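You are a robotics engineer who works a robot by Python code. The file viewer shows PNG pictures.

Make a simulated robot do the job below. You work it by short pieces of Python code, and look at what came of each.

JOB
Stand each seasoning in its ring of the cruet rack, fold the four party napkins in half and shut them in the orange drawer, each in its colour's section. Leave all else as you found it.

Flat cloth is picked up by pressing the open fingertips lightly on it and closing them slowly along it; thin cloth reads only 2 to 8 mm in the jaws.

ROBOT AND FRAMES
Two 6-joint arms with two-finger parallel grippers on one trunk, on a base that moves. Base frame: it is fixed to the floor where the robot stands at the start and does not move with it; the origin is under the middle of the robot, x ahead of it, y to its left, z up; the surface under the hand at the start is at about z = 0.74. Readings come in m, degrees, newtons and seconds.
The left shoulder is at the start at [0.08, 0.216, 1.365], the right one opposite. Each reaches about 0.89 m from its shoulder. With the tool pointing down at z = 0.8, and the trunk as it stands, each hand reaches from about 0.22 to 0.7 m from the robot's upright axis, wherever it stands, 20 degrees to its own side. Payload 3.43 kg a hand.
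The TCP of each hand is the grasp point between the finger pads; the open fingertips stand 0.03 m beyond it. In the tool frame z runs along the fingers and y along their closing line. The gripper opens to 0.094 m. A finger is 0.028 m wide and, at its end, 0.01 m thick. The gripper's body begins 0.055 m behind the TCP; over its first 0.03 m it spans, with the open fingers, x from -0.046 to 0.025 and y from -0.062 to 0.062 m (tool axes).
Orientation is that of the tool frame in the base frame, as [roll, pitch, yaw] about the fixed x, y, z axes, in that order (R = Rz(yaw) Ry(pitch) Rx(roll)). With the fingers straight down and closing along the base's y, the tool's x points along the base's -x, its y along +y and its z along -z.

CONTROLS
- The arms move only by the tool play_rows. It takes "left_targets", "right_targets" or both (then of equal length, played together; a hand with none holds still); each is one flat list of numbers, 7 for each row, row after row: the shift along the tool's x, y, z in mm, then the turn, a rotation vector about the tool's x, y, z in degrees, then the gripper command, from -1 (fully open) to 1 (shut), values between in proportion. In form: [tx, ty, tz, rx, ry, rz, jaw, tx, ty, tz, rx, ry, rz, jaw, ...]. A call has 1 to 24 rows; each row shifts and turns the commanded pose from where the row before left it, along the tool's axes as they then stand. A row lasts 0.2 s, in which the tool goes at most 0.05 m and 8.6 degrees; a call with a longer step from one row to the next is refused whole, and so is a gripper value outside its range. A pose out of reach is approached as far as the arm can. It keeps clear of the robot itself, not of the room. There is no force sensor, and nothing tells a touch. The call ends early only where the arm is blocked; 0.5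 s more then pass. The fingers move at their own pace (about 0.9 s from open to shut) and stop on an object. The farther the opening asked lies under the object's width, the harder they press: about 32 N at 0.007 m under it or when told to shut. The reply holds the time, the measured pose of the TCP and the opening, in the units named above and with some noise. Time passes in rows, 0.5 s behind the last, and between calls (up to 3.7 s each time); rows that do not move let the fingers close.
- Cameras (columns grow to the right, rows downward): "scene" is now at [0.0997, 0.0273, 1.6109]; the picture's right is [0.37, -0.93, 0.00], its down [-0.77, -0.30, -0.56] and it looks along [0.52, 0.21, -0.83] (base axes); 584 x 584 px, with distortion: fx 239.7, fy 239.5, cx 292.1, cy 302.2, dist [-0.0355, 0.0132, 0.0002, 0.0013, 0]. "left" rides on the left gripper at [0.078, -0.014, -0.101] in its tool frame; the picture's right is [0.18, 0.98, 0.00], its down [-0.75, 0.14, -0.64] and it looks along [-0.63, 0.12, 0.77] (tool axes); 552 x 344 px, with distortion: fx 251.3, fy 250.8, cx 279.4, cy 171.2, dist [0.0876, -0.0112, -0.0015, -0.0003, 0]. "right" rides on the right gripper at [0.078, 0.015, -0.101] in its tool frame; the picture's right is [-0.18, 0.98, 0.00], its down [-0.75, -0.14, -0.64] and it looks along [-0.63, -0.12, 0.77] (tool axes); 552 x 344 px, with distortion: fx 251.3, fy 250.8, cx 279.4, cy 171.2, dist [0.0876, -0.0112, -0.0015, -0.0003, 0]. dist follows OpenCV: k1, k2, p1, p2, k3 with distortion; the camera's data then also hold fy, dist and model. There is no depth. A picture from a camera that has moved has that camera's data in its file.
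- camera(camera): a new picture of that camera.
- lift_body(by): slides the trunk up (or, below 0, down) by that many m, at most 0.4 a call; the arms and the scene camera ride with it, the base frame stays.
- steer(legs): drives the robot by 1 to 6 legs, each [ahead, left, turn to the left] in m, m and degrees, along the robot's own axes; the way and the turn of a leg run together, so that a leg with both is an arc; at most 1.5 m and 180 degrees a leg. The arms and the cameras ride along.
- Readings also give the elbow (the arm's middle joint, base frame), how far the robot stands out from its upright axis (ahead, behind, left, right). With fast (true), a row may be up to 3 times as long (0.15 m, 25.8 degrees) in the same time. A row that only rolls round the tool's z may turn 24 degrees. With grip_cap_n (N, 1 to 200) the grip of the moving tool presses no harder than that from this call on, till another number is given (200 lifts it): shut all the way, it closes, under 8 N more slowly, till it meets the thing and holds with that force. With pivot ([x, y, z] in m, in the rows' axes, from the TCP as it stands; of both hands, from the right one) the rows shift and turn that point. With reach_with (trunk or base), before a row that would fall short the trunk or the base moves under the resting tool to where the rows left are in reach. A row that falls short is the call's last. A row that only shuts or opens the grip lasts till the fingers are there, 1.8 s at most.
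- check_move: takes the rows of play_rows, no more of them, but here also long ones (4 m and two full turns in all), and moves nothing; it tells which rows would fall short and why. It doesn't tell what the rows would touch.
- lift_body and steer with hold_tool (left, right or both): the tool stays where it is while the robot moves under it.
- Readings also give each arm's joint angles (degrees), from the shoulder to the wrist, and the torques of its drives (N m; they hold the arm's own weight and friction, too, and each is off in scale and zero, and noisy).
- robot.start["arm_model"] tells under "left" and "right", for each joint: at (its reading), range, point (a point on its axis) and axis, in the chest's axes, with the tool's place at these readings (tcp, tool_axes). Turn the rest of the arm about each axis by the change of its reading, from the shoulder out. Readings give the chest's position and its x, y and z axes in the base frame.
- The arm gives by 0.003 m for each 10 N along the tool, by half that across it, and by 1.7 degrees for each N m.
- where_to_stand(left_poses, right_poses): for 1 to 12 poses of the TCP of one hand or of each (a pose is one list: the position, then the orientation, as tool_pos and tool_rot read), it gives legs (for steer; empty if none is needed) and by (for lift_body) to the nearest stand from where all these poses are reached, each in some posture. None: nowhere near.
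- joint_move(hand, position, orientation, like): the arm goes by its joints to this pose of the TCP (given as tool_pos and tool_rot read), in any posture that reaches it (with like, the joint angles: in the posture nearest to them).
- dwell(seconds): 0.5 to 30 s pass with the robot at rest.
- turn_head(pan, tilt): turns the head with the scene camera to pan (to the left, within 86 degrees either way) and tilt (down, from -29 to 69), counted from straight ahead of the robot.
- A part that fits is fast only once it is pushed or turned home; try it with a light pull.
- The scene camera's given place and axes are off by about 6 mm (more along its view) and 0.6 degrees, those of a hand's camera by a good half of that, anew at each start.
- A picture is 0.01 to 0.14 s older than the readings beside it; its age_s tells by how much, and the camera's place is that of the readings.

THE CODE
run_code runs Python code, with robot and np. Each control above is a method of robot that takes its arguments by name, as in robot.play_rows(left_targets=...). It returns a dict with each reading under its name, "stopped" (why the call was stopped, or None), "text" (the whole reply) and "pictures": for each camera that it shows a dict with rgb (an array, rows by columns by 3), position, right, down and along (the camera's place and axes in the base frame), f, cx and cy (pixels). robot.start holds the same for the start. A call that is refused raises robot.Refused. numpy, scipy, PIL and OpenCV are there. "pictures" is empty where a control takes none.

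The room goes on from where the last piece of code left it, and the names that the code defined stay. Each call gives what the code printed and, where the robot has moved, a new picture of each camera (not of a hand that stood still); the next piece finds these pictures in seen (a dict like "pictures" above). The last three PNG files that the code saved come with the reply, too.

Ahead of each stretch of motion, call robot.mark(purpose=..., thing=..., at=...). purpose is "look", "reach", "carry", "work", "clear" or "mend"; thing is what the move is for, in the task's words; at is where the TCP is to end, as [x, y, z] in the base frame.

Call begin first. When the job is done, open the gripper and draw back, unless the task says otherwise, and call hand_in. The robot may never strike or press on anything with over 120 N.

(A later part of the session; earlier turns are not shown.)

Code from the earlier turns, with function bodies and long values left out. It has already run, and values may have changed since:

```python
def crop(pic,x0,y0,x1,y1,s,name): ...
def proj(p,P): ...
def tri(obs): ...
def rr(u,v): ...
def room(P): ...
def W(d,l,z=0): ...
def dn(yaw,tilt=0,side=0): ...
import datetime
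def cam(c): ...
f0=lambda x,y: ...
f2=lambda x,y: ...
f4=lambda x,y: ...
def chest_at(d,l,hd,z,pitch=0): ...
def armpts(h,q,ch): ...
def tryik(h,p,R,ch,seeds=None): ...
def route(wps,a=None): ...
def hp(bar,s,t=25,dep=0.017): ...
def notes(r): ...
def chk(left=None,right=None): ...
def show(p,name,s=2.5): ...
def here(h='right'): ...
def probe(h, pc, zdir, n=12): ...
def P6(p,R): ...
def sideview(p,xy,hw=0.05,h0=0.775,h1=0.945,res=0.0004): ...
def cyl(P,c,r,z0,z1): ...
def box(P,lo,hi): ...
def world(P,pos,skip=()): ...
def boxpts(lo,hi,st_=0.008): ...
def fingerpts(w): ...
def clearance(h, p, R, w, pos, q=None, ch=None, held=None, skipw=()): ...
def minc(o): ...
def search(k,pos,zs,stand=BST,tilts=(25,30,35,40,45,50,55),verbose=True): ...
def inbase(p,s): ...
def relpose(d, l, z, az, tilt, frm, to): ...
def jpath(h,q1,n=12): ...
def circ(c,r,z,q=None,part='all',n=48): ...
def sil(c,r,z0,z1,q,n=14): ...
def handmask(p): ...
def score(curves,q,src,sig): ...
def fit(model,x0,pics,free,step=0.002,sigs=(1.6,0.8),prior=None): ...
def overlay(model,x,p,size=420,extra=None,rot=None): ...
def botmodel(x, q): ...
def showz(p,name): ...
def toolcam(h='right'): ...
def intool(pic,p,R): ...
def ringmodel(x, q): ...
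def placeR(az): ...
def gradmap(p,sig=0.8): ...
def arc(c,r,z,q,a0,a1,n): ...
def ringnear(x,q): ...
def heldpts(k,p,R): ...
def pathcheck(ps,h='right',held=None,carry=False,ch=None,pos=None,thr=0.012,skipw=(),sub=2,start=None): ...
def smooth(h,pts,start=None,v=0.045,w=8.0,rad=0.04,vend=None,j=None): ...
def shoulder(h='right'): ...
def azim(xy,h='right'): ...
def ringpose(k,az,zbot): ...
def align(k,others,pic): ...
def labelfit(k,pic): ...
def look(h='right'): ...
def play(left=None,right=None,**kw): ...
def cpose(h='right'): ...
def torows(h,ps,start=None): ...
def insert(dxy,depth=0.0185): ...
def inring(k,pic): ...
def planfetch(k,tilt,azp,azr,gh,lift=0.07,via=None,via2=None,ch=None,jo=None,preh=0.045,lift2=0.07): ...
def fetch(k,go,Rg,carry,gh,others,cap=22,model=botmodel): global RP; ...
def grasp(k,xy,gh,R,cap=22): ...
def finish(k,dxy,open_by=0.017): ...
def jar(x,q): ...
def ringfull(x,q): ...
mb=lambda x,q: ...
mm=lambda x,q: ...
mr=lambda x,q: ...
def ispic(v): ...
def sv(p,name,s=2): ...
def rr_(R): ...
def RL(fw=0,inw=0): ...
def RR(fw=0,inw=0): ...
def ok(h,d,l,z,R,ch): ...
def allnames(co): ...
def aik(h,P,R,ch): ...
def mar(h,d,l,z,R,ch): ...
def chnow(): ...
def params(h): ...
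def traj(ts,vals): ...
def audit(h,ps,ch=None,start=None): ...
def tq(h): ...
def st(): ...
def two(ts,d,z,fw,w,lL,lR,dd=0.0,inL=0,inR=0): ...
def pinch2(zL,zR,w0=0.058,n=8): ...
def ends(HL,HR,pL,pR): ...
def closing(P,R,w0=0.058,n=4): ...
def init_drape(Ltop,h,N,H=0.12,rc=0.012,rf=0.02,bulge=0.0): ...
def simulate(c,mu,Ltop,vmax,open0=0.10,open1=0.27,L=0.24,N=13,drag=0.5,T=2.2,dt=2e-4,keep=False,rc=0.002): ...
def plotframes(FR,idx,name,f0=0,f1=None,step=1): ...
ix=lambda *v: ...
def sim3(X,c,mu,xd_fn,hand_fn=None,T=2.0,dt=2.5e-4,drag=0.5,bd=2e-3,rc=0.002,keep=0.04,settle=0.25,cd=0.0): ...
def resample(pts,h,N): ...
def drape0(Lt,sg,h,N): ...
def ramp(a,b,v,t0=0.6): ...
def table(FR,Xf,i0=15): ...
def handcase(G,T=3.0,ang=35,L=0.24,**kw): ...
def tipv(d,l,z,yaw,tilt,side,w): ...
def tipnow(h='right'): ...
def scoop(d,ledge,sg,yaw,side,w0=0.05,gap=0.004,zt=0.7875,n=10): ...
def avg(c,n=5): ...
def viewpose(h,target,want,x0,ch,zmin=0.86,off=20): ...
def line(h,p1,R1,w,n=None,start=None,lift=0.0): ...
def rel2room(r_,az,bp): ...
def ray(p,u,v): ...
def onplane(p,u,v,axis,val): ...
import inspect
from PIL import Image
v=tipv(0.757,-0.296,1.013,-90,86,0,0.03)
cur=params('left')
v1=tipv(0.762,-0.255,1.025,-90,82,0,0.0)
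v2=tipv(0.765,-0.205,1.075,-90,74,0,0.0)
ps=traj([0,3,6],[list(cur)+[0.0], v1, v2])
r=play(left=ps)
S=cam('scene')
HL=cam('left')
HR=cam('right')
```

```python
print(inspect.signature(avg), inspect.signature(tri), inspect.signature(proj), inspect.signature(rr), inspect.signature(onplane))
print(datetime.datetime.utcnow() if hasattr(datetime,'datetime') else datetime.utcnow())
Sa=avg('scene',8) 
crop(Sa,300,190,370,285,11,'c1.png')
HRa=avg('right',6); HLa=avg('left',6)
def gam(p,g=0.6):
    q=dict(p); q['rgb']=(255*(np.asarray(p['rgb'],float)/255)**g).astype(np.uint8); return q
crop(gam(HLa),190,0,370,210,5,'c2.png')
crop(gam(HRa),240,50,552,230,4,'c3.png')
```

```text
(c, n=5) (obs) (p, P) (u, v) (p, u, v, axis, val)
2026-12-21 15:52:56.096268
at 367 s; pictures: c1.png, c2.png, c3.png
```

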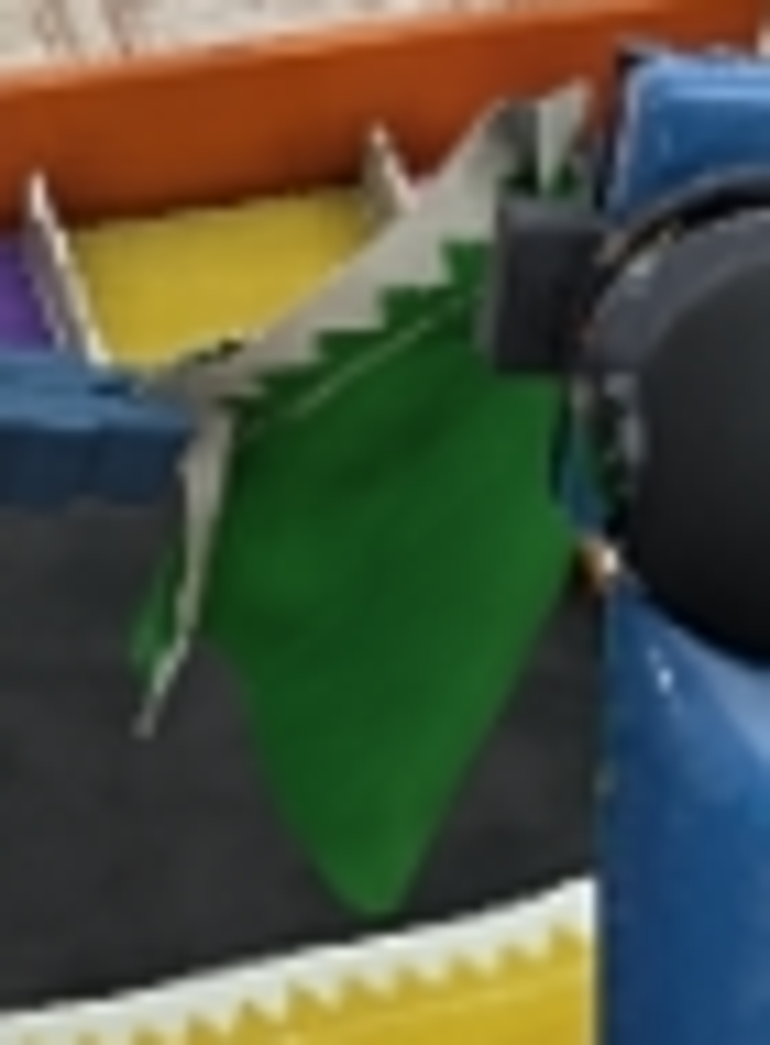

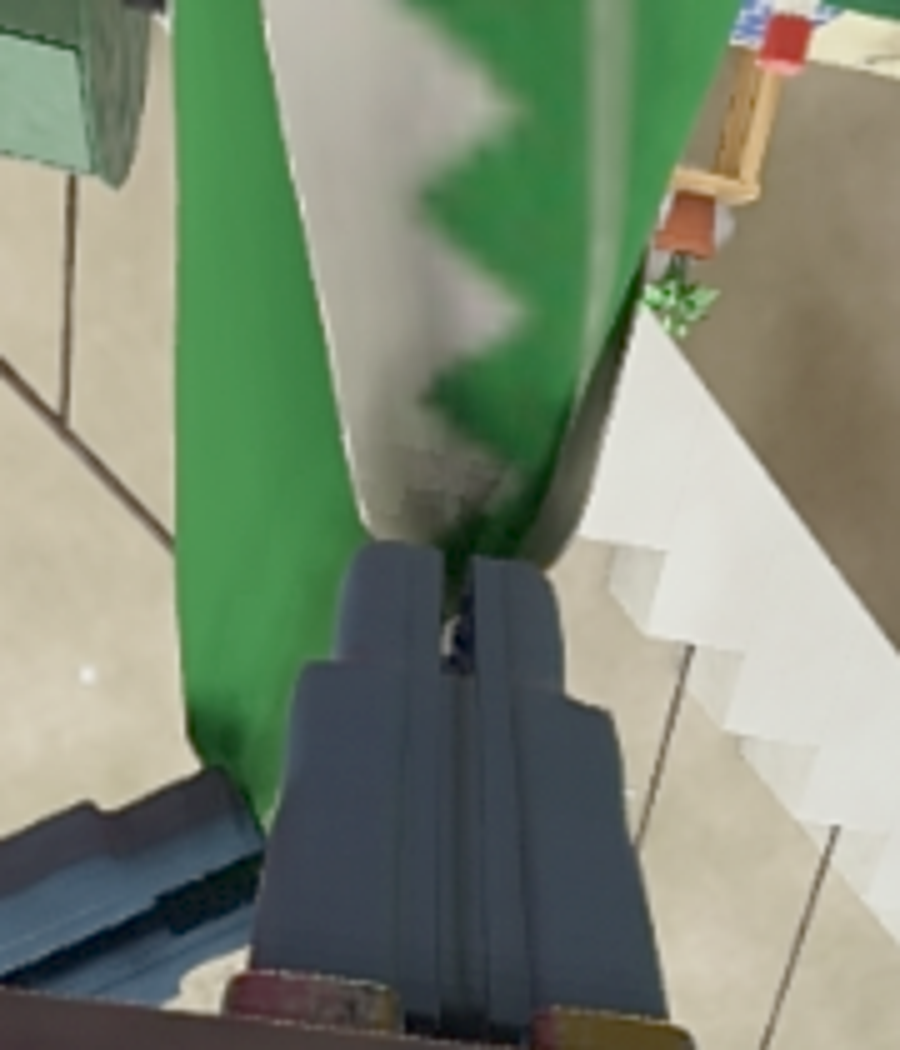

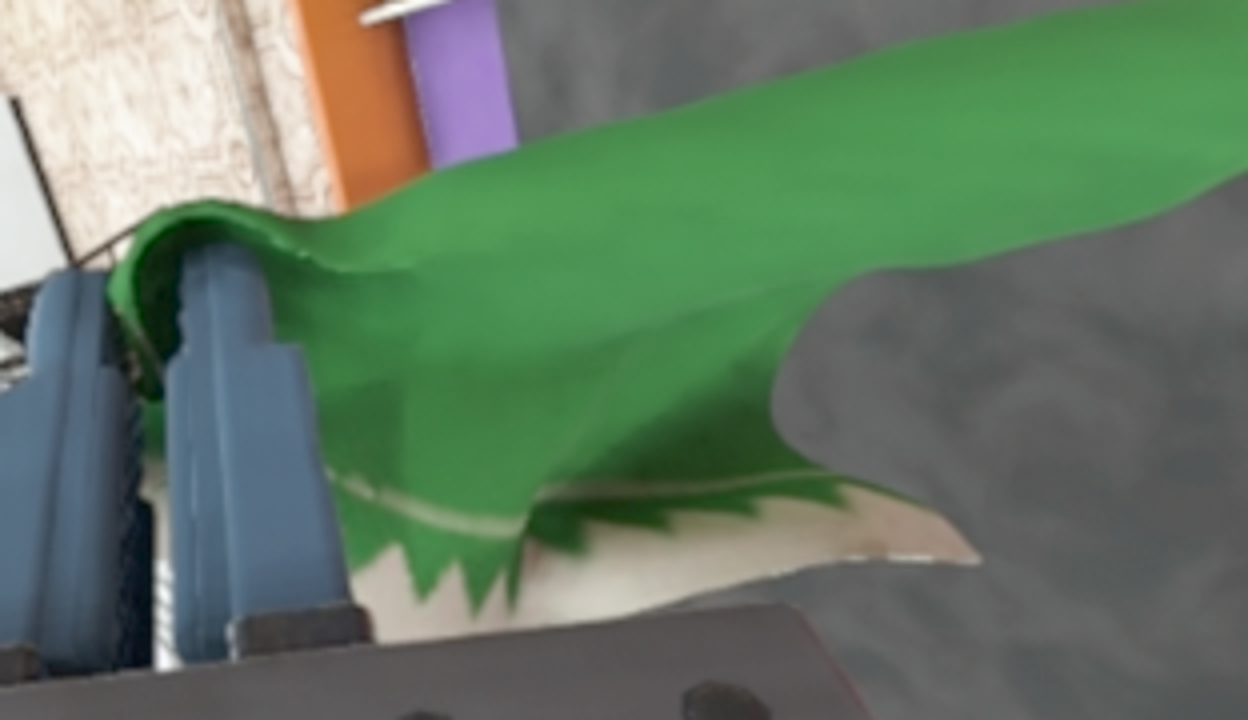

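```python
sc=lambda x,y:(300+x/11-0.5,190+y/11-0.5)
rc_=lambda x,y:(240+x/4-0.5,50+y/4-0.5)
o=tri([(Sa,*sc(145,730)),(HRa,*rc_(980,560))]); print('D',room(o[0]),o[1:])
o=tri([(Sa,*sc(232,410)),(HRa,*rc_(525,530))]); print('kink',room(o[0]),o[1:])
for nm,tp in (('L',tipnow('left')),('R',tipnow('right'))):
    for dz in (0,0.05,0.1,0.15,0.2,0.25,0.3):
        P=W(tp[0],tp[1],tp[2]-dz); u,v=np.ravel(proj(Sa,P))[:2]; u2,v2=np.ravel(proj(HRa,P))[:2]
        print(nm,dz,round((u-300+.5)*11),round((v-190+.5)*11),'| right cam',round((u2-240)*4),round((v2-50)*4))
for d in (0.70,0.73,0.76,0.79):
    print(d,'N',onplane(Sa,*sc(375,910),0,d),'A',onplane(Sa,*sc(580,90),0,d),'g',onplane(Sa,*sc(140,640),0,d))
Image.fromarray(gam(HRa)['rgb']).resize((1380,860),Image.LANCZOS).save('hr.png')
```

```text
D [ 0.7317 -0.2007  0.9914] ([array([-0.1, -0.3]), array([ 1.7, -0.2])],)
kink [ 0.7762 -0.2319  1.0673] ([array([ 0. , -0.4]), array([ 1.4, -0. ])],)
L 0 166 429 | right cam 563 637
L 0.05 151 562 | right cam 727 542
L 0.1 138 680 | right cam 880 455
L 0.15 126 787 | right cam 1024 374
L 0.2 116 883 | right cam 1161 297
L 0.25 106 970 | right cam 1289 225
L 0.3 98 1050 | right cam 1411 157
R 0 630 197 | right cam 175 346
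R 0.05 586 355 | right cam 436 227
R 0.1 547 496 | right cam 670 120
R 0.15 512 620 | right cam 883 21
R 0.2 481 732 | right cam 1080 -71
R 0.25 453 833 | right cam 1261 -155
R 0.3 427 925 | right cam 1427 -233
0.7 N [ 0.7        -0.27177586  0.92412122] A [ 0.7        -0.27201439  1.2160376 ] g [ 0.7        -0.18533588  1.06443594]
0.73 N [ 0.73       -0.28811696  0.88091946] A [ 0.73       -0.28837119  1.19204929] g [ 0.73       -0.19598765  1.03046946]
0.76 N [ 0.76       -0.30445807  0.8377177 ] A [ 0.76       -0.304728    1.16806098] g [ 0.76       -0.20663942  0.99650298]
0.79 N [ 0.79       -0.32079917  0.79451594] A [ 0.79       -0.3210848   1.14407267] g [ 0.79       -0.21729119  0.9625365 ]
at 367 s; pictures: hr.png
```

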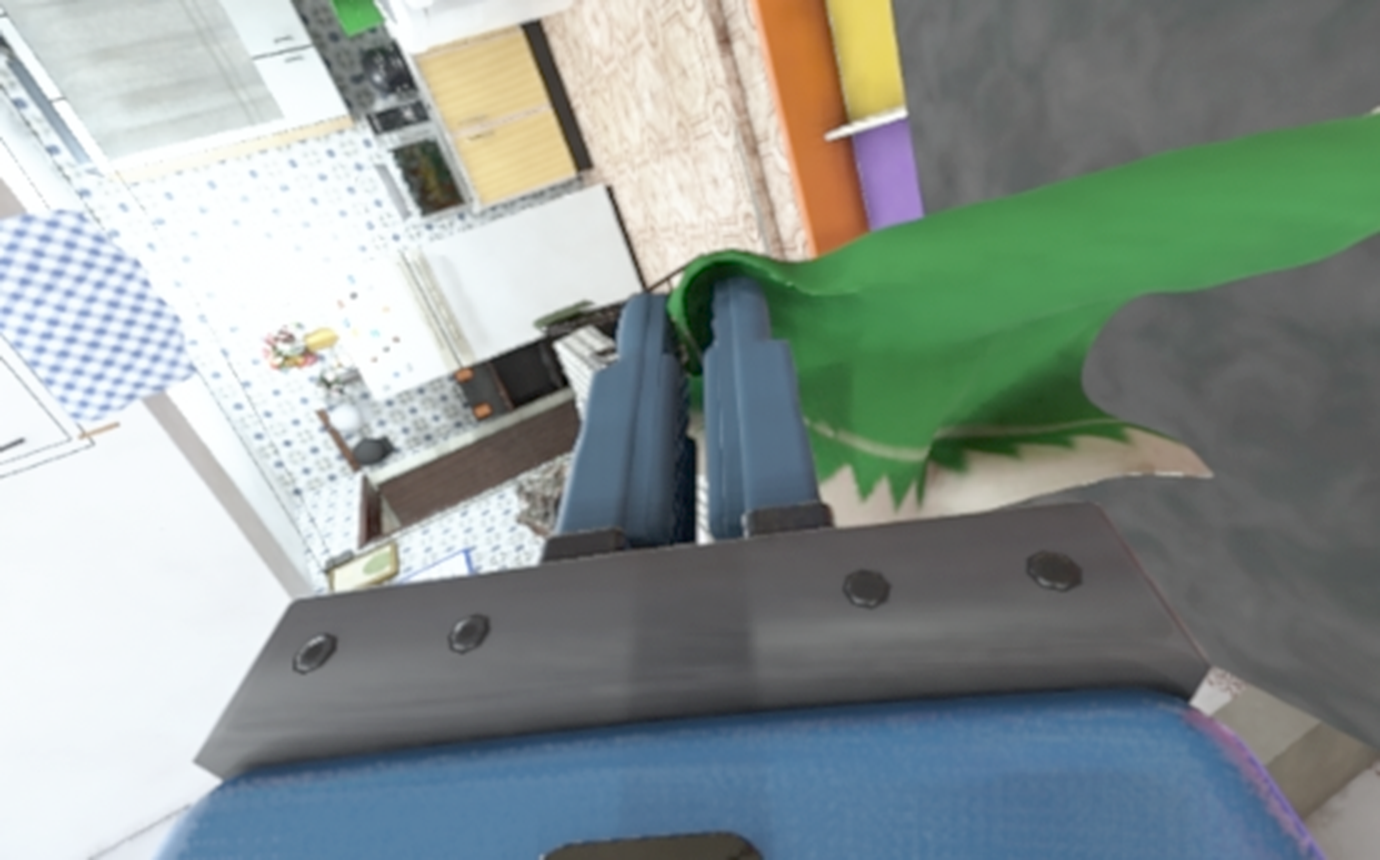

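```python
cur=params('left')
v1=tipv(0.762,-0.178,1.090,-90,76,0,0.0)
v2=tipv(0.760,-0.158,1.105,-90,78,0,0.0)
ps=traj([0,2,5],[list(cur)+[0.0], v1, v2])
audit('left',ps)
robot.mark(purpose='mend',thing='green napkin',at=list(W(*v2[:3])))
r=play(left=ps,grip_cap_n=3); print(r['bad'], st(), np.linalg.norm(tipnow('left')-tipnow('right')))
S=cam('scene'); HL=cam('left'); HR=cam('right')
crop(S,260,180,400,320,7,'c1.png')
show(HL,'hl.png'); show(HR,'hr.png')
```

```text
left 5 rows; step 0.017 m 1.1 deg; margin (31.8, 'q6', 4) end q [ -2.  28.   0.  89.  73. -83. -61.]
False l z 1.1096 w 0.0010 tq [18.71  6.73  0.56] | r z 1.1627 w 0.0021 tq [14.64  5.09  1.25] 0.16318483385413002
at 369 s; pictures: scene, right, left, c1.png, hl.png, hr.png
```

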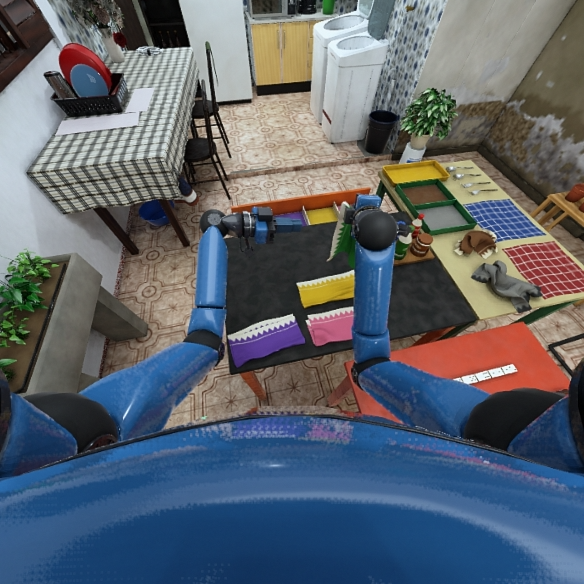

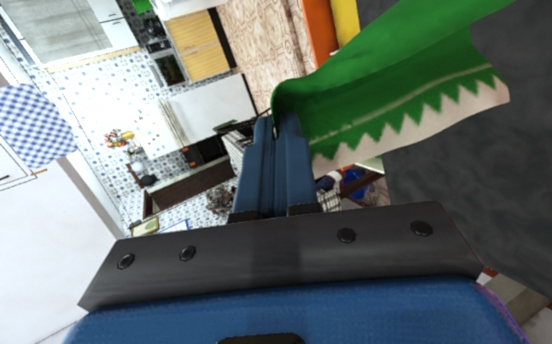

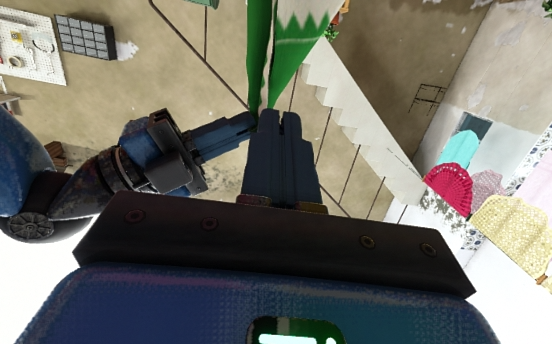

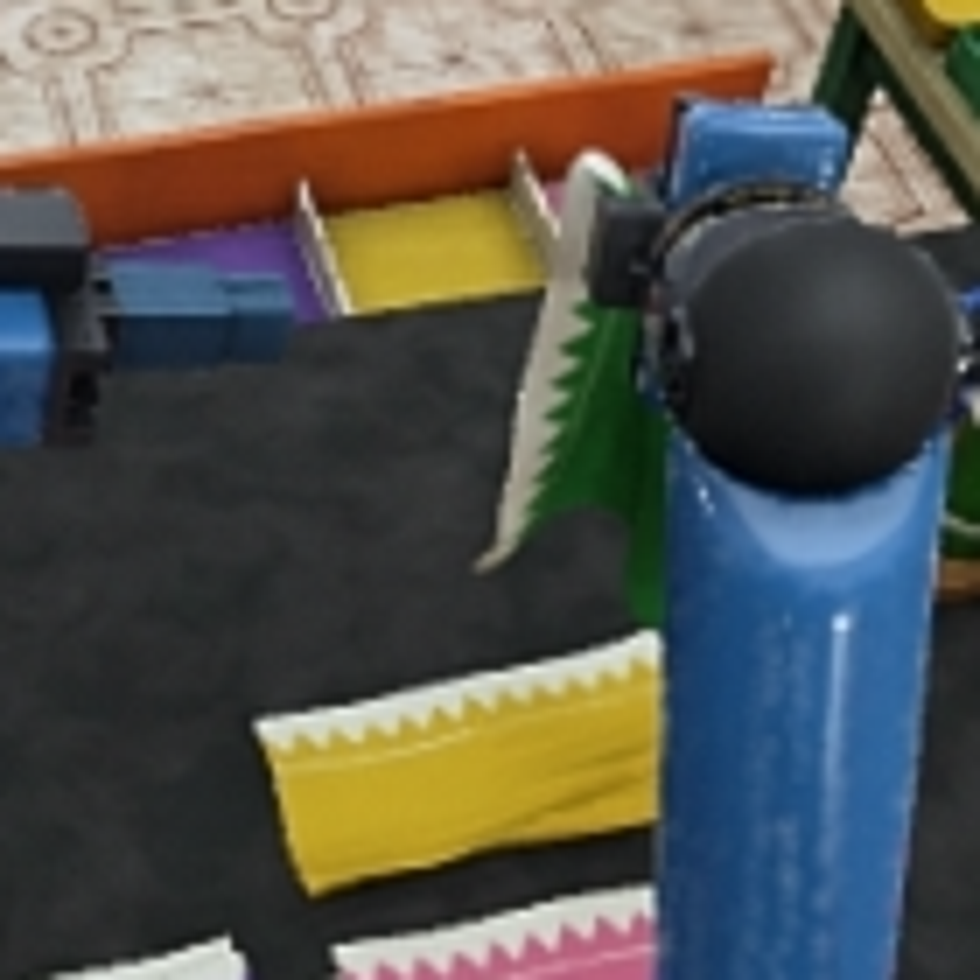

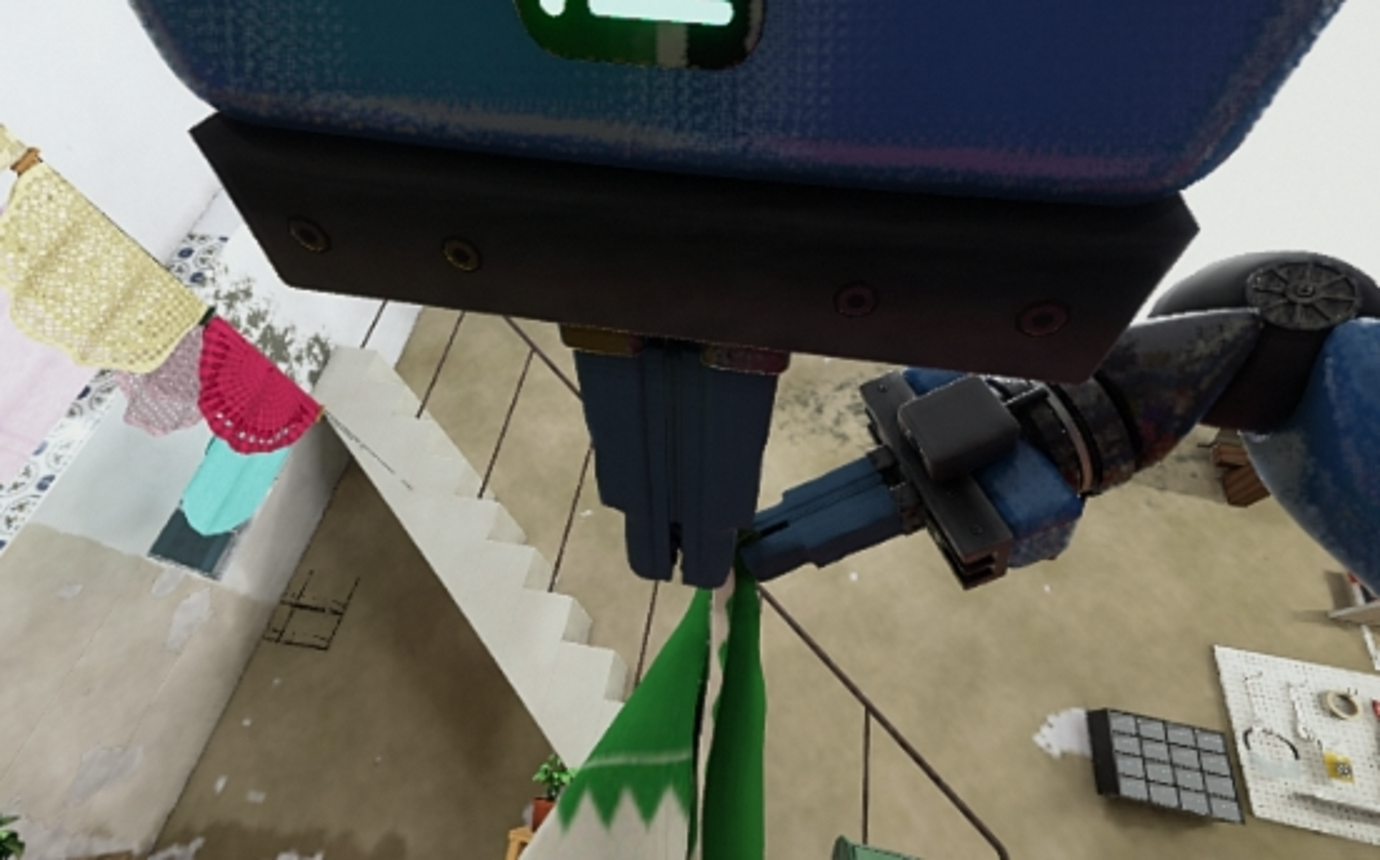

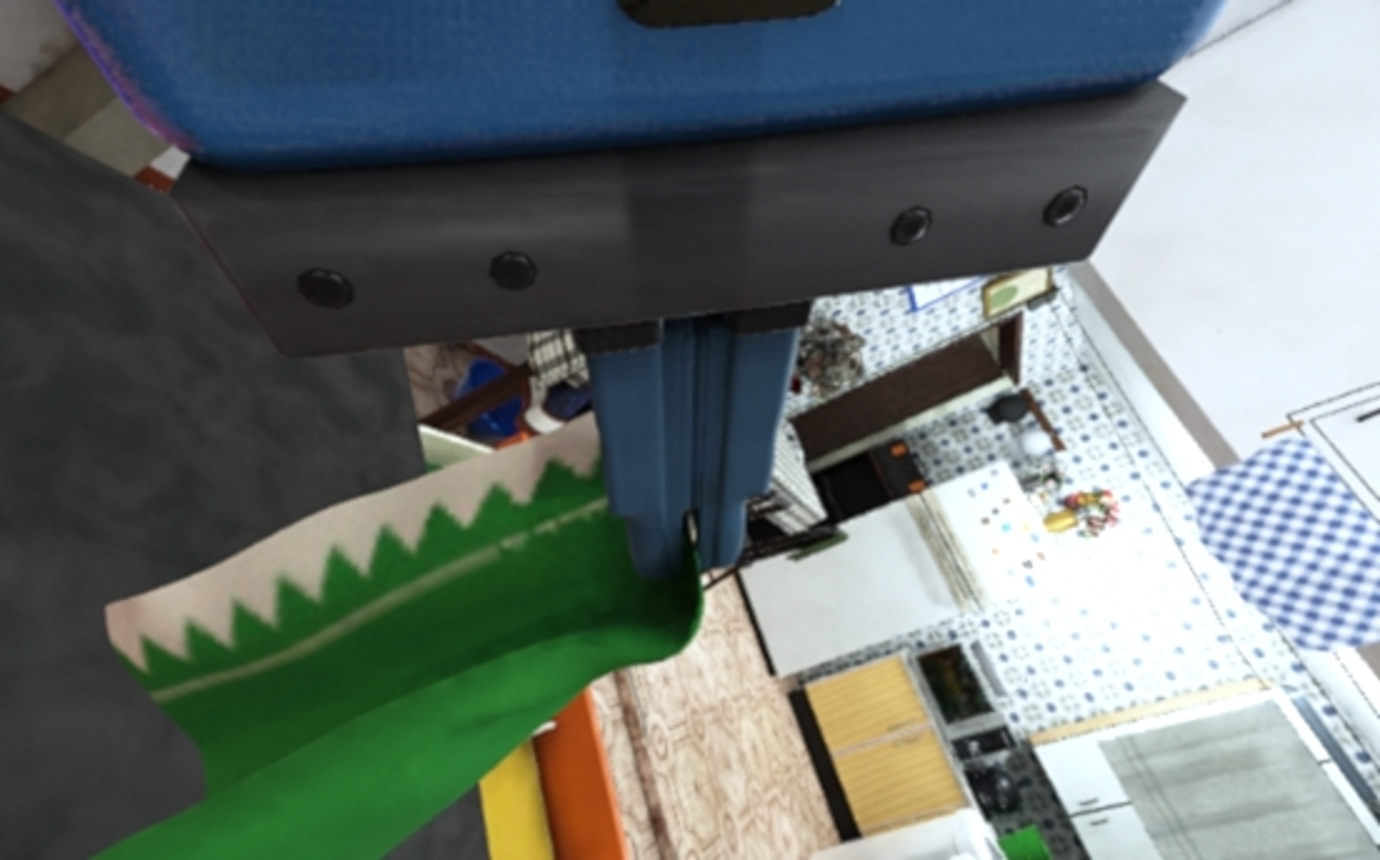

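```python
print(st())
Sa=avg('scene',8) 
crop(Sa,310,190,380,285,11,'c1.png')
HRa=avg('right',4); HLa=avg('left',4)
Image.fromarray(gam(HRa,0.75)['rgb']).resize((1380,860),Image.LANCZOS).save('hr.png')
Image.fromarray(gam(HLa,0.75)['rgb']).resize((1380,860),Image.LANCZOS).save('hl.png')
```

```text
l z 1.1096 w 0.0010 tq [18.71  6.73  0.56] | r z 1.1627 w 0.0021 tq [14.64  5.09  1.25]
at 371 s; pictures: c1.png, hr.png, hl.png
```

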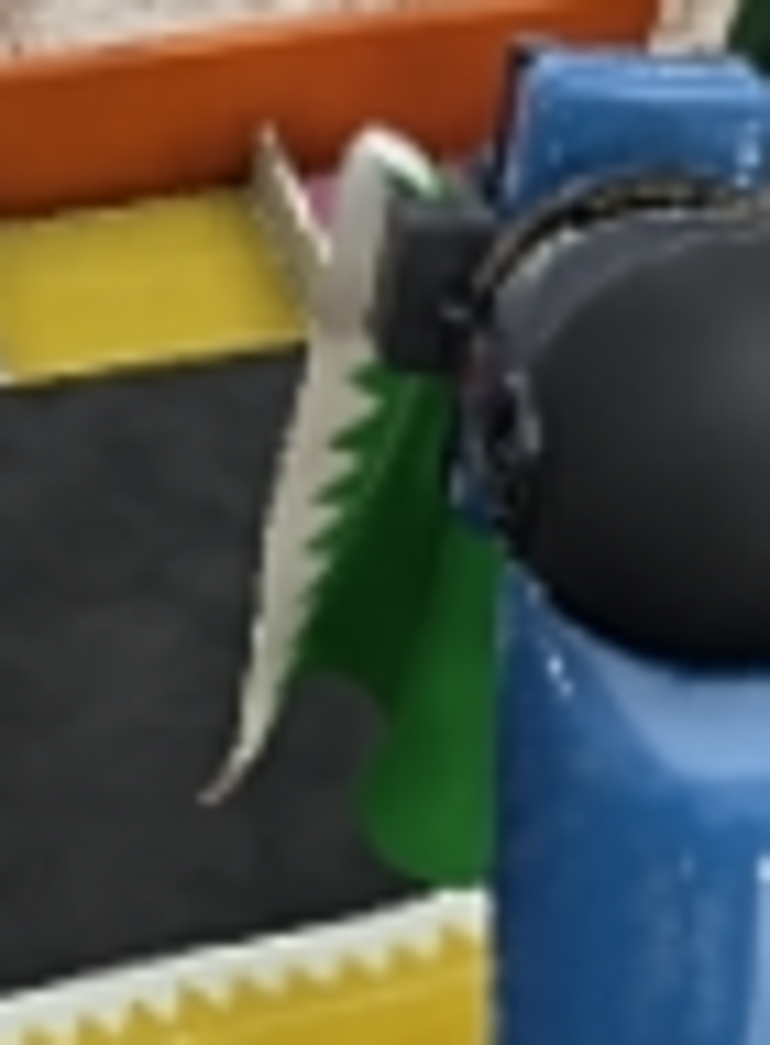

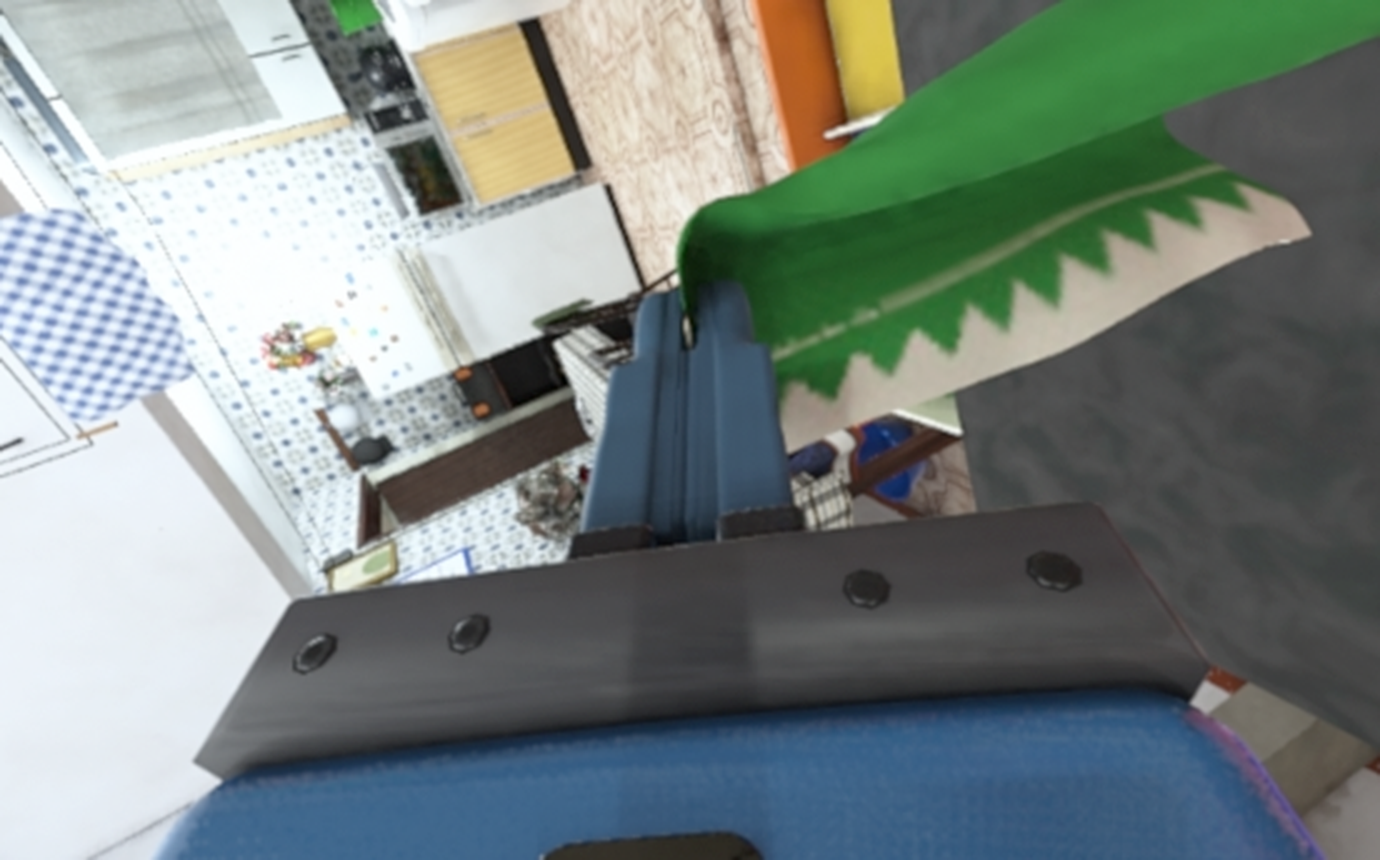

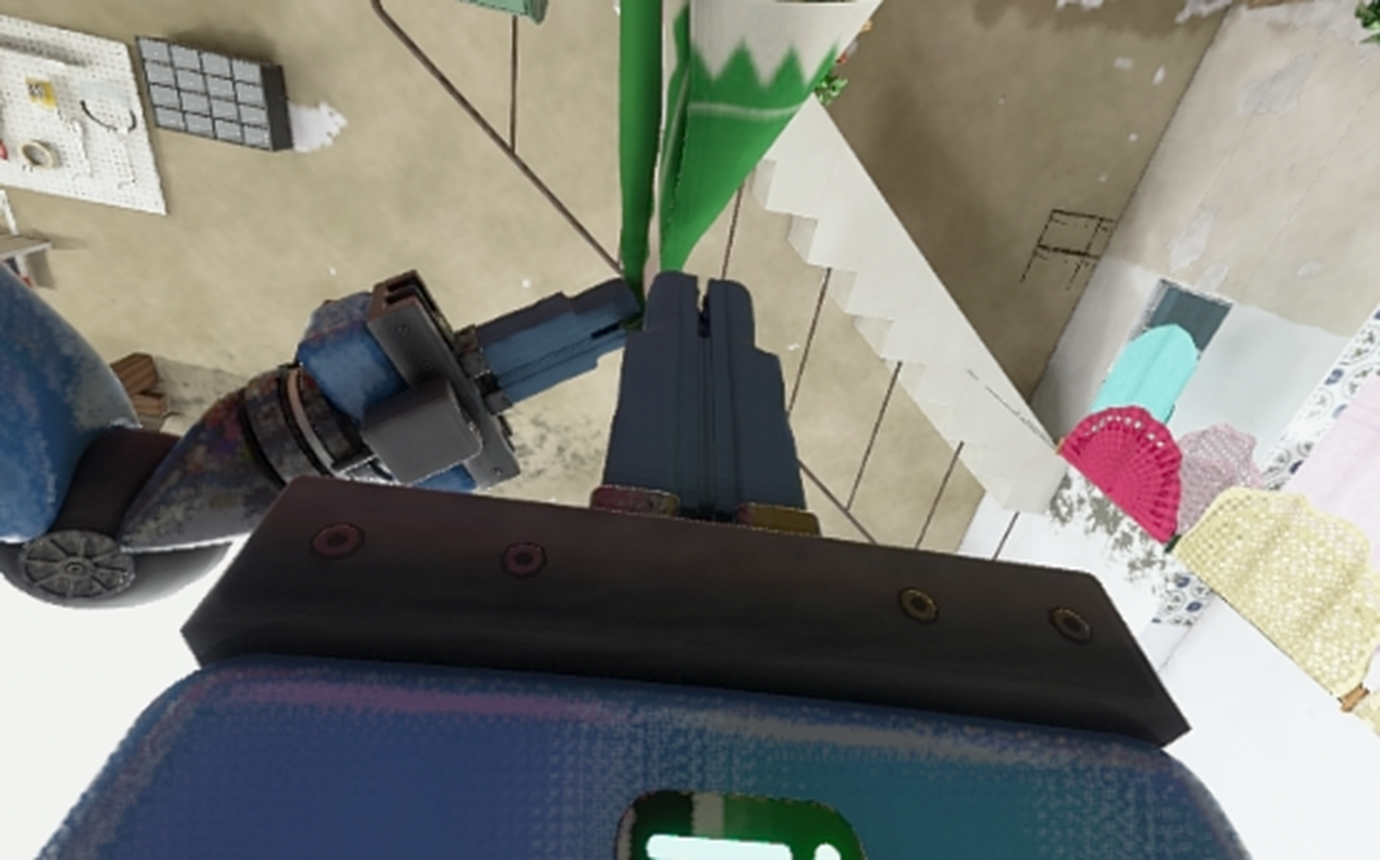

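```python
sc=lambda x,y:(310+x/11-0.5,190+y/11-0.5)
hc=lambda x,y:(x/2.5-0.5,y/2.5-0.5)
o=tri([(Sa,*sc(200,800)),(HRa,*hc(1310,236))]); D_=room(o[0]); print('D',D_,o[1:])
def epi(pa,ua,pb,f,ds=(0.70,0.72,0.74,0.76,0.78,0.80)):
    for d in ds:
        P=onplane(pa,*ua,0,d); uv=np.ravel(proj(pb,W(*P)))[:2]; print('  ',np.round(P,3),np.round(f(uv)))
fs_=lambda uv:((uv[0]-310+.5)*11,(uv[1]-190+.5)*11)
for nm,xy in (('corner2',(1295,205)),('line end',(1222,168)),('valley',(1163,115)),('edge mid',(1150,303)),('edge up',(950,392))):
    print(nm); epi(HRa,hc(*xy),Sa,fs_)
print('left cam B?'); 
for xy in ((692,5),(880,2),(690,100),(800,108)):
    for l in (-0.28,-0.31,-0.34,-0.37):
        P=onplane(HLa,*hc(*xy),1,l); print(xy,np.round(P,3),np.round(fs_(np.ravel(proj(Sa,W(*P))))),np.round(np.ravel(proj(HRa,W(*P)))[:2]*2.5))
```

```text
D [ 0.7407 -0.262   0.9317] ([array([-0., -0.]), array([ 0.1, -0. ])],)
corner2
   [ 0.7   -0.299  1.015] [404. 698.]
   [ 0.72  -0.287  0.978] [321. 738.]
   [ 0.74  -0.276  0.941] [247. 775.]
   [ 0.76  -0.264  0.904] [179. 808.]
   [ 0.78  -0.253  0.867] [117. 838.]
   [ 0.8   -0.241  0.83 ] [ 60. 865.]
line end
   [ 0.7   -0.315  1.039] [478. 631.]
   [ 0.72  -0.307  1.006] [403. 662.]
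   [ 0.74  -0.299  0.974] [335. 691.]
   [ 0.76  -0.291  0.942] [273. 717.]
   [ 0.78  -0.283  0.91 ] [217. 741.]
   [ 0.8   -0.274  0.878] [164. 764.]
valley
   [ 0.7   -0.331  1.056] [547. 578.]
   [ 0.72  -0.326  1.027] [482. 603.]
   [ 0.74  -0.321  0.998] [421. 625.]
   [ 0.76  -0.316  0.969] [366. 645.]
   [ 0.78  -0.312  0.94 ] [315. 664.]
   [ 0.8   -0.307  0.911] [269. 682.]
edge mid
   [ 0.7   -0.293  1.061] [419. 586.]
   [ 0.72  -0.281  1.033] [333. 613.]
   [ 0.74  -0.268  1.005] [254. 637.]
   [ 0.76  -0.256  0.977] [181. 659.]
   [ 0.78  -0.243  0.949] [114. 679.]
   [ 0.8   -0.231  0.921] [ 52. 698.]
edge up
   [ 0.7   -0.297  1.116] [477. 425.]
   [ 0.72  -0.285  1.1  ] [393. 427.]
   [ 0.74  -0.273  1.083] [314. 430.]
   [ 0.76  -0.261  1.067] [241. 432.]
   [ 0.78  -0.249  1.05 ] [171. 434.]
   [ 0.8   -0.237  1.034] [106. 435.]
left cam B?
(692, 5) [ 0.749 -0.28   1.031] [298. 544.] [1056.  297.]
(692, 5) [ 0.749 -0.31   1.028] [395. 534.] [1053.  197.]
(692, 5) [ 0.749 -0.34   1.026] [491. 524.] [1050.   83.]
(692, 5) [ 0.75  -0.37   1.023] [585. 514.] [1049.  -50.]
(880, 2) [ 0.811 -0.28   1.019] [227. 425.] [939. 278.]
(880, 2) [ 0.819 -0.31   1.015] [312. 403.] [921. 202.]
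(880, 2) [ 0.827 -0.34   1.011] [394. 382.] [903. 122.]
(880, 2) [ 0.834 -0.37   1.007] [474. 362.] [885.  38.]
(690, 100) [ 0.753 -0.28   1.058] [309. 463.] [978. 330.]
(690, 100) [ 0.754 -0.31   1.059] [411. 444.] [960. 235.]
(690, 100) [ 0.754 -0.34   1.059] [511. 425.] [941. 127.]
(690, 100) [ 0.755 -0.37   1.059] [611. 406.] [921.   1.]
(800, 108) [ 0.793 -0.28   1.053] [263. 378.] [902. 314.]
(800, 108) [ 0.798 -0.31   1.053] [356. 350.] [877. 235.]
(800, 108) [ 0.804 -0.34   1.053] [448. 323.] [850. 149.]
(800, 108) [ 0.809 -0.37   1.053] [538. 296.] [822.  56.]
at 371 s; pictures: none, as the robot has not moved
```

```python
cur=params('left')
v1=tipv(0.738,-0.195,1.00,-82,82,0,0.036)
v2=tipv(0.737,-0.245,0.948,-78,85,0,0.036)
v3=tipv(0.745,-0.280,0.946,-78,85,0,0.036)
ps=traj([0,4,7,10],[list(cur)+[0.0], v1, v2, v3])
audit('left',ps)
print(pathcheck(ps,'left',0.03))
print(chk(left=ps))
```

```text
left 10 rows; step 0.033 m 2.5 deg; margin (14.4, 'q4', 9) end q [-18.  23.   0.  63.  87. -48. -91.]
rows 10 ik 0.0 q2min 17 q4min 62.7 q6min -81 {}
(np.True_, {})
every row is in reach
at 371 s; pictures: scene
```

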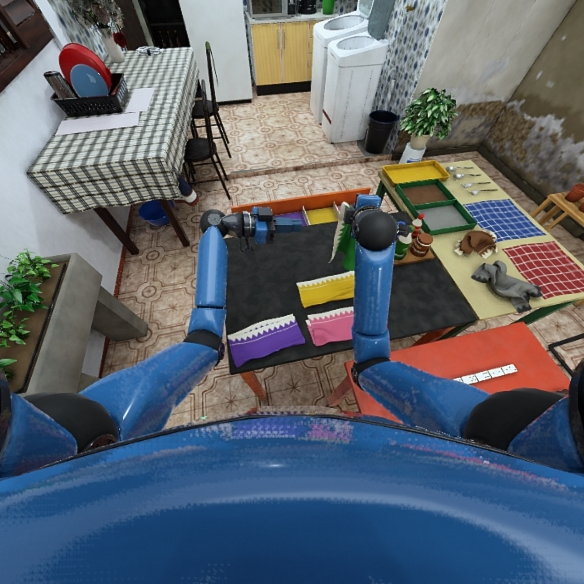

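```python
robot.mark(purpose='mend',thing='green napkin',at=list(W(*v3[:3])))
r=play(left=ps,grip_cap_n=22); print(r['bad'], st())
S=cam('scene'); HL=cam('left'); HR=cam('right')
crop(S,290,200,380,290,10,'c1.png')
show(HL,'hl.png'); show(HR,'hr.png')
```

```text
False l z 0.9486 w 0.0353 tq [18.03  7.28  0.04] | r z 1.1627 w 0.0021 tq [14.67  5.08  1.25]
at 374 s; pictures: scene, left, c1.png, hl.png, hr.png
```

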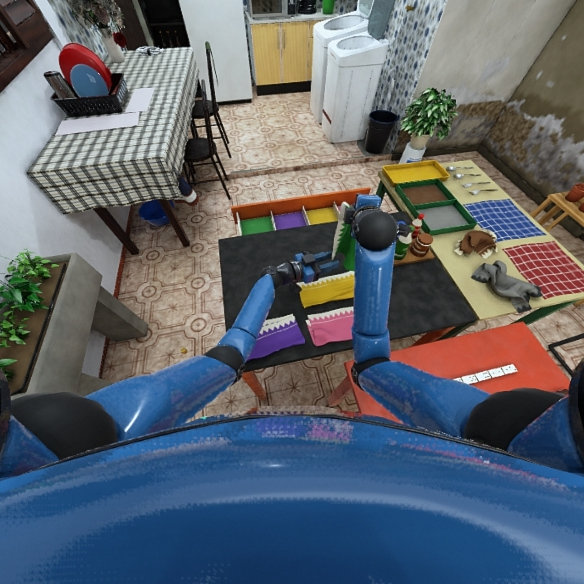

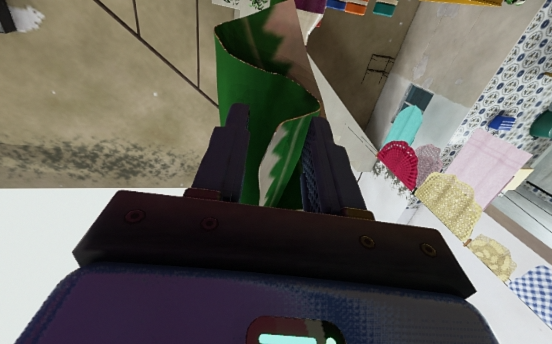

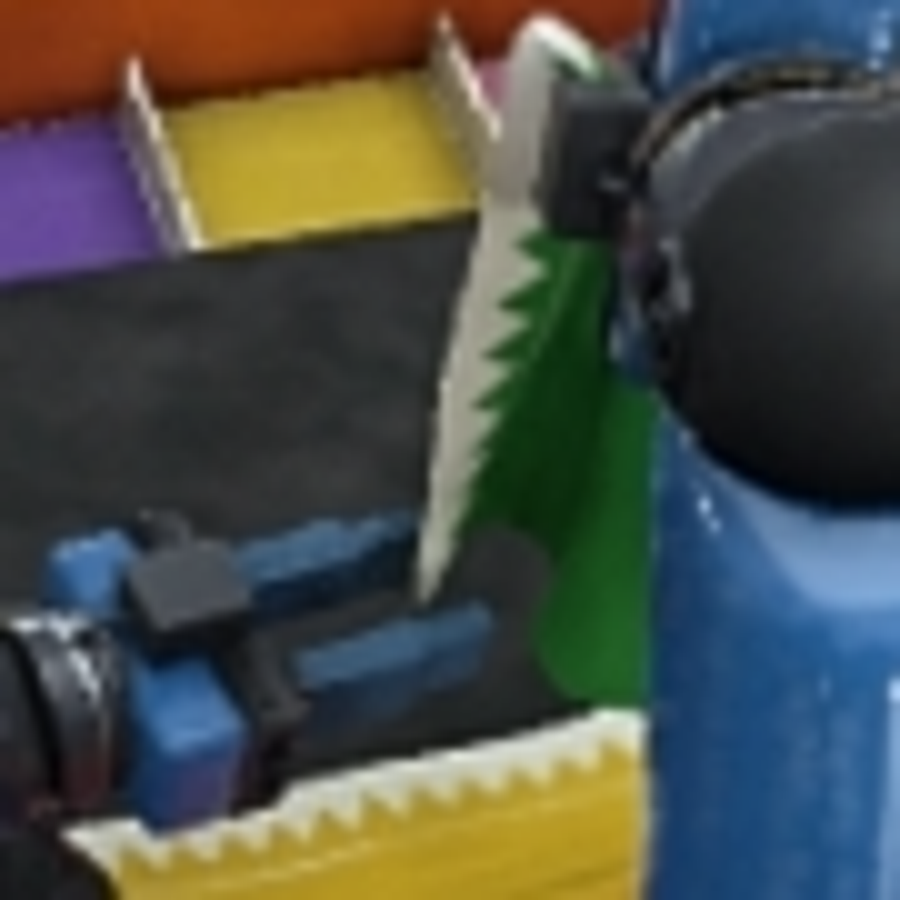

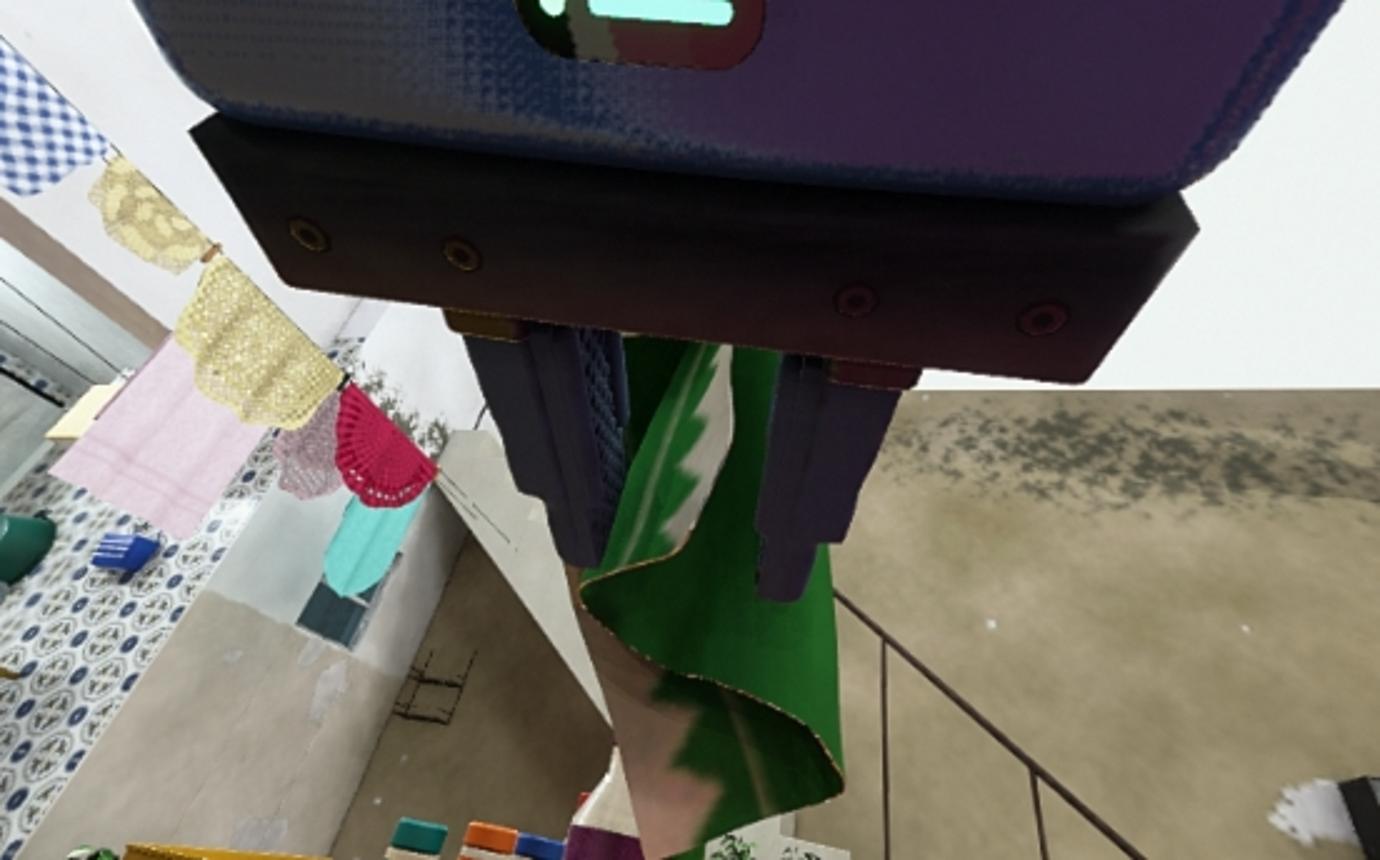

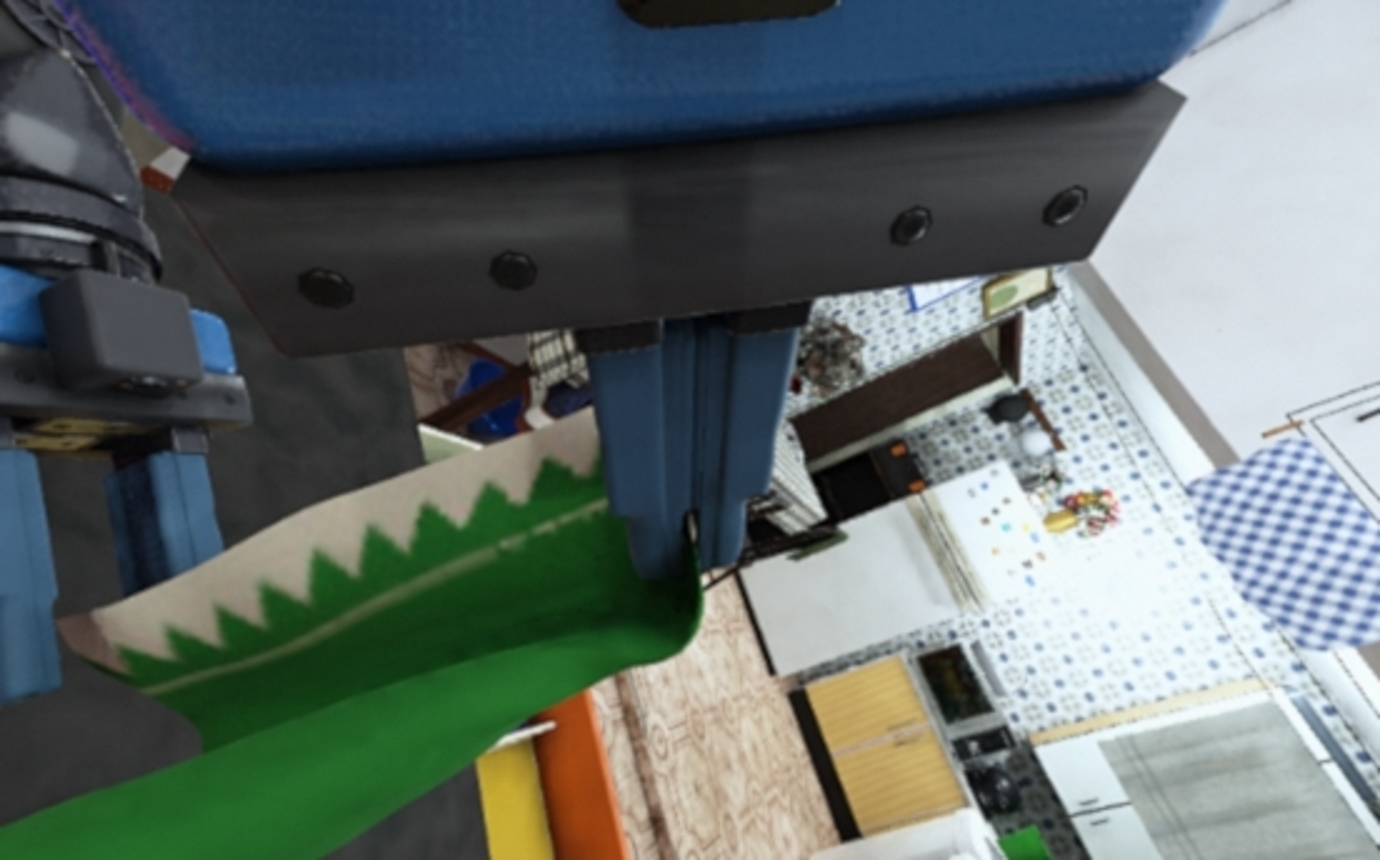

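```python
sc=lambda x,y:(290+x/10-0.5,200+y/10-0.5)
o=tri([(S,*sc(425,606)),(HR,*rr(57,622))]); print('D',room(o[0]),o[1:], np.round(np.ravel(proj(HL,o[0]))[:2]))
uv=np.ravel(proj(HL,o[0]))[:2]; print('in left show px',(551-uv[0])*2.5,(343-uv[1])*2.5)
o=tri([(HL,*rr(632,565)),(HR,*rr(148,693))]); print('line end',room(o[0]),o[1:])
o=tri([(HL,*rr(733,430)),(HR,*rr(57,622))]); print('D2',room(o[0]),o[1:])
o=tri([(HL,*rr(680,550)),(HR,*rr(57,622))]); print('D3',room(o[0]),o[1:])
print(tipnow('left'))
```

```text
D [ 0.7259 -0.2698  0.9568] ([array([0.1, 0.3]), array([-2. ,  0.7])],) [249. 164.]
in left show px 754.8038776275865 446.6045789423739
line end [ 0.7584 -0.2909  0.9367] ([array([2.2, 2.7]), array([ 3., -2.])],)
D2 [ 0.7282 -0.2675  0.9565] ([array([-4.2, -4.9]), array([-6. ,  3.6])],)
D3 [ 0.7376 -0.2614  0.9281] ([array([2.7, 3. ]), array([ 3.1, -1.6])],)
[ 0.7431 -0.2858  0.9459]
at 374 s; pictures: none, as the robot has not moved
```

```python
cur=params('left')
v=tipv(0.744,-0.282,0.943,-78,85,0,0.0)
ps=traj([0,4],[list(cur)+[0.036], v])
r=play(left=ps+[ps[-1]]); print(r['bad'], st())
S=cam('scene'); HL=cam('left'); HR=cam('right')
crop(S,290,200,380,290,10,'c1.png')
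show(HL,'hl.png'); show(HR,'hr.png')
print(RL(20,0),dn(-90,0,20)); print(RR(20,0),dn(90,0,-20))
```

```text
False l z 0.9432 w 0.0020 tq [18.    7.47 -0.04] | r z 1.1628 w 0.0021 tq [14.76  5.06  1.26]
[[-0.51653333  0.80462786  0.29286059]
 [ 0.85626708  0.48538256  0.1766648 ]
 [ 0.          0.34202014 -0.93969262]] [[-0.51653333  0.80462786  0.29286059]
 [ 0.85626708  0.48538256  0.1766648 ]
 [ 0.          0.34202014 -0.93969262]]
[[ 0.51653333 -0.80462786  0.29286059]
 [-0.85626708 -0.48538256  0.1766648 ]
 [ 0.         -0.34202014 -0.93969262]] [[ 0.51653333 -0.80462786  0.29286059]
 [-0.85626708 -0.48538256  0.1766648 ]
 [ 0.         -0.34202014 -0.93969262]]
at 377 s; pictures: scene, left, c1.png, hl.png, hr.png
```

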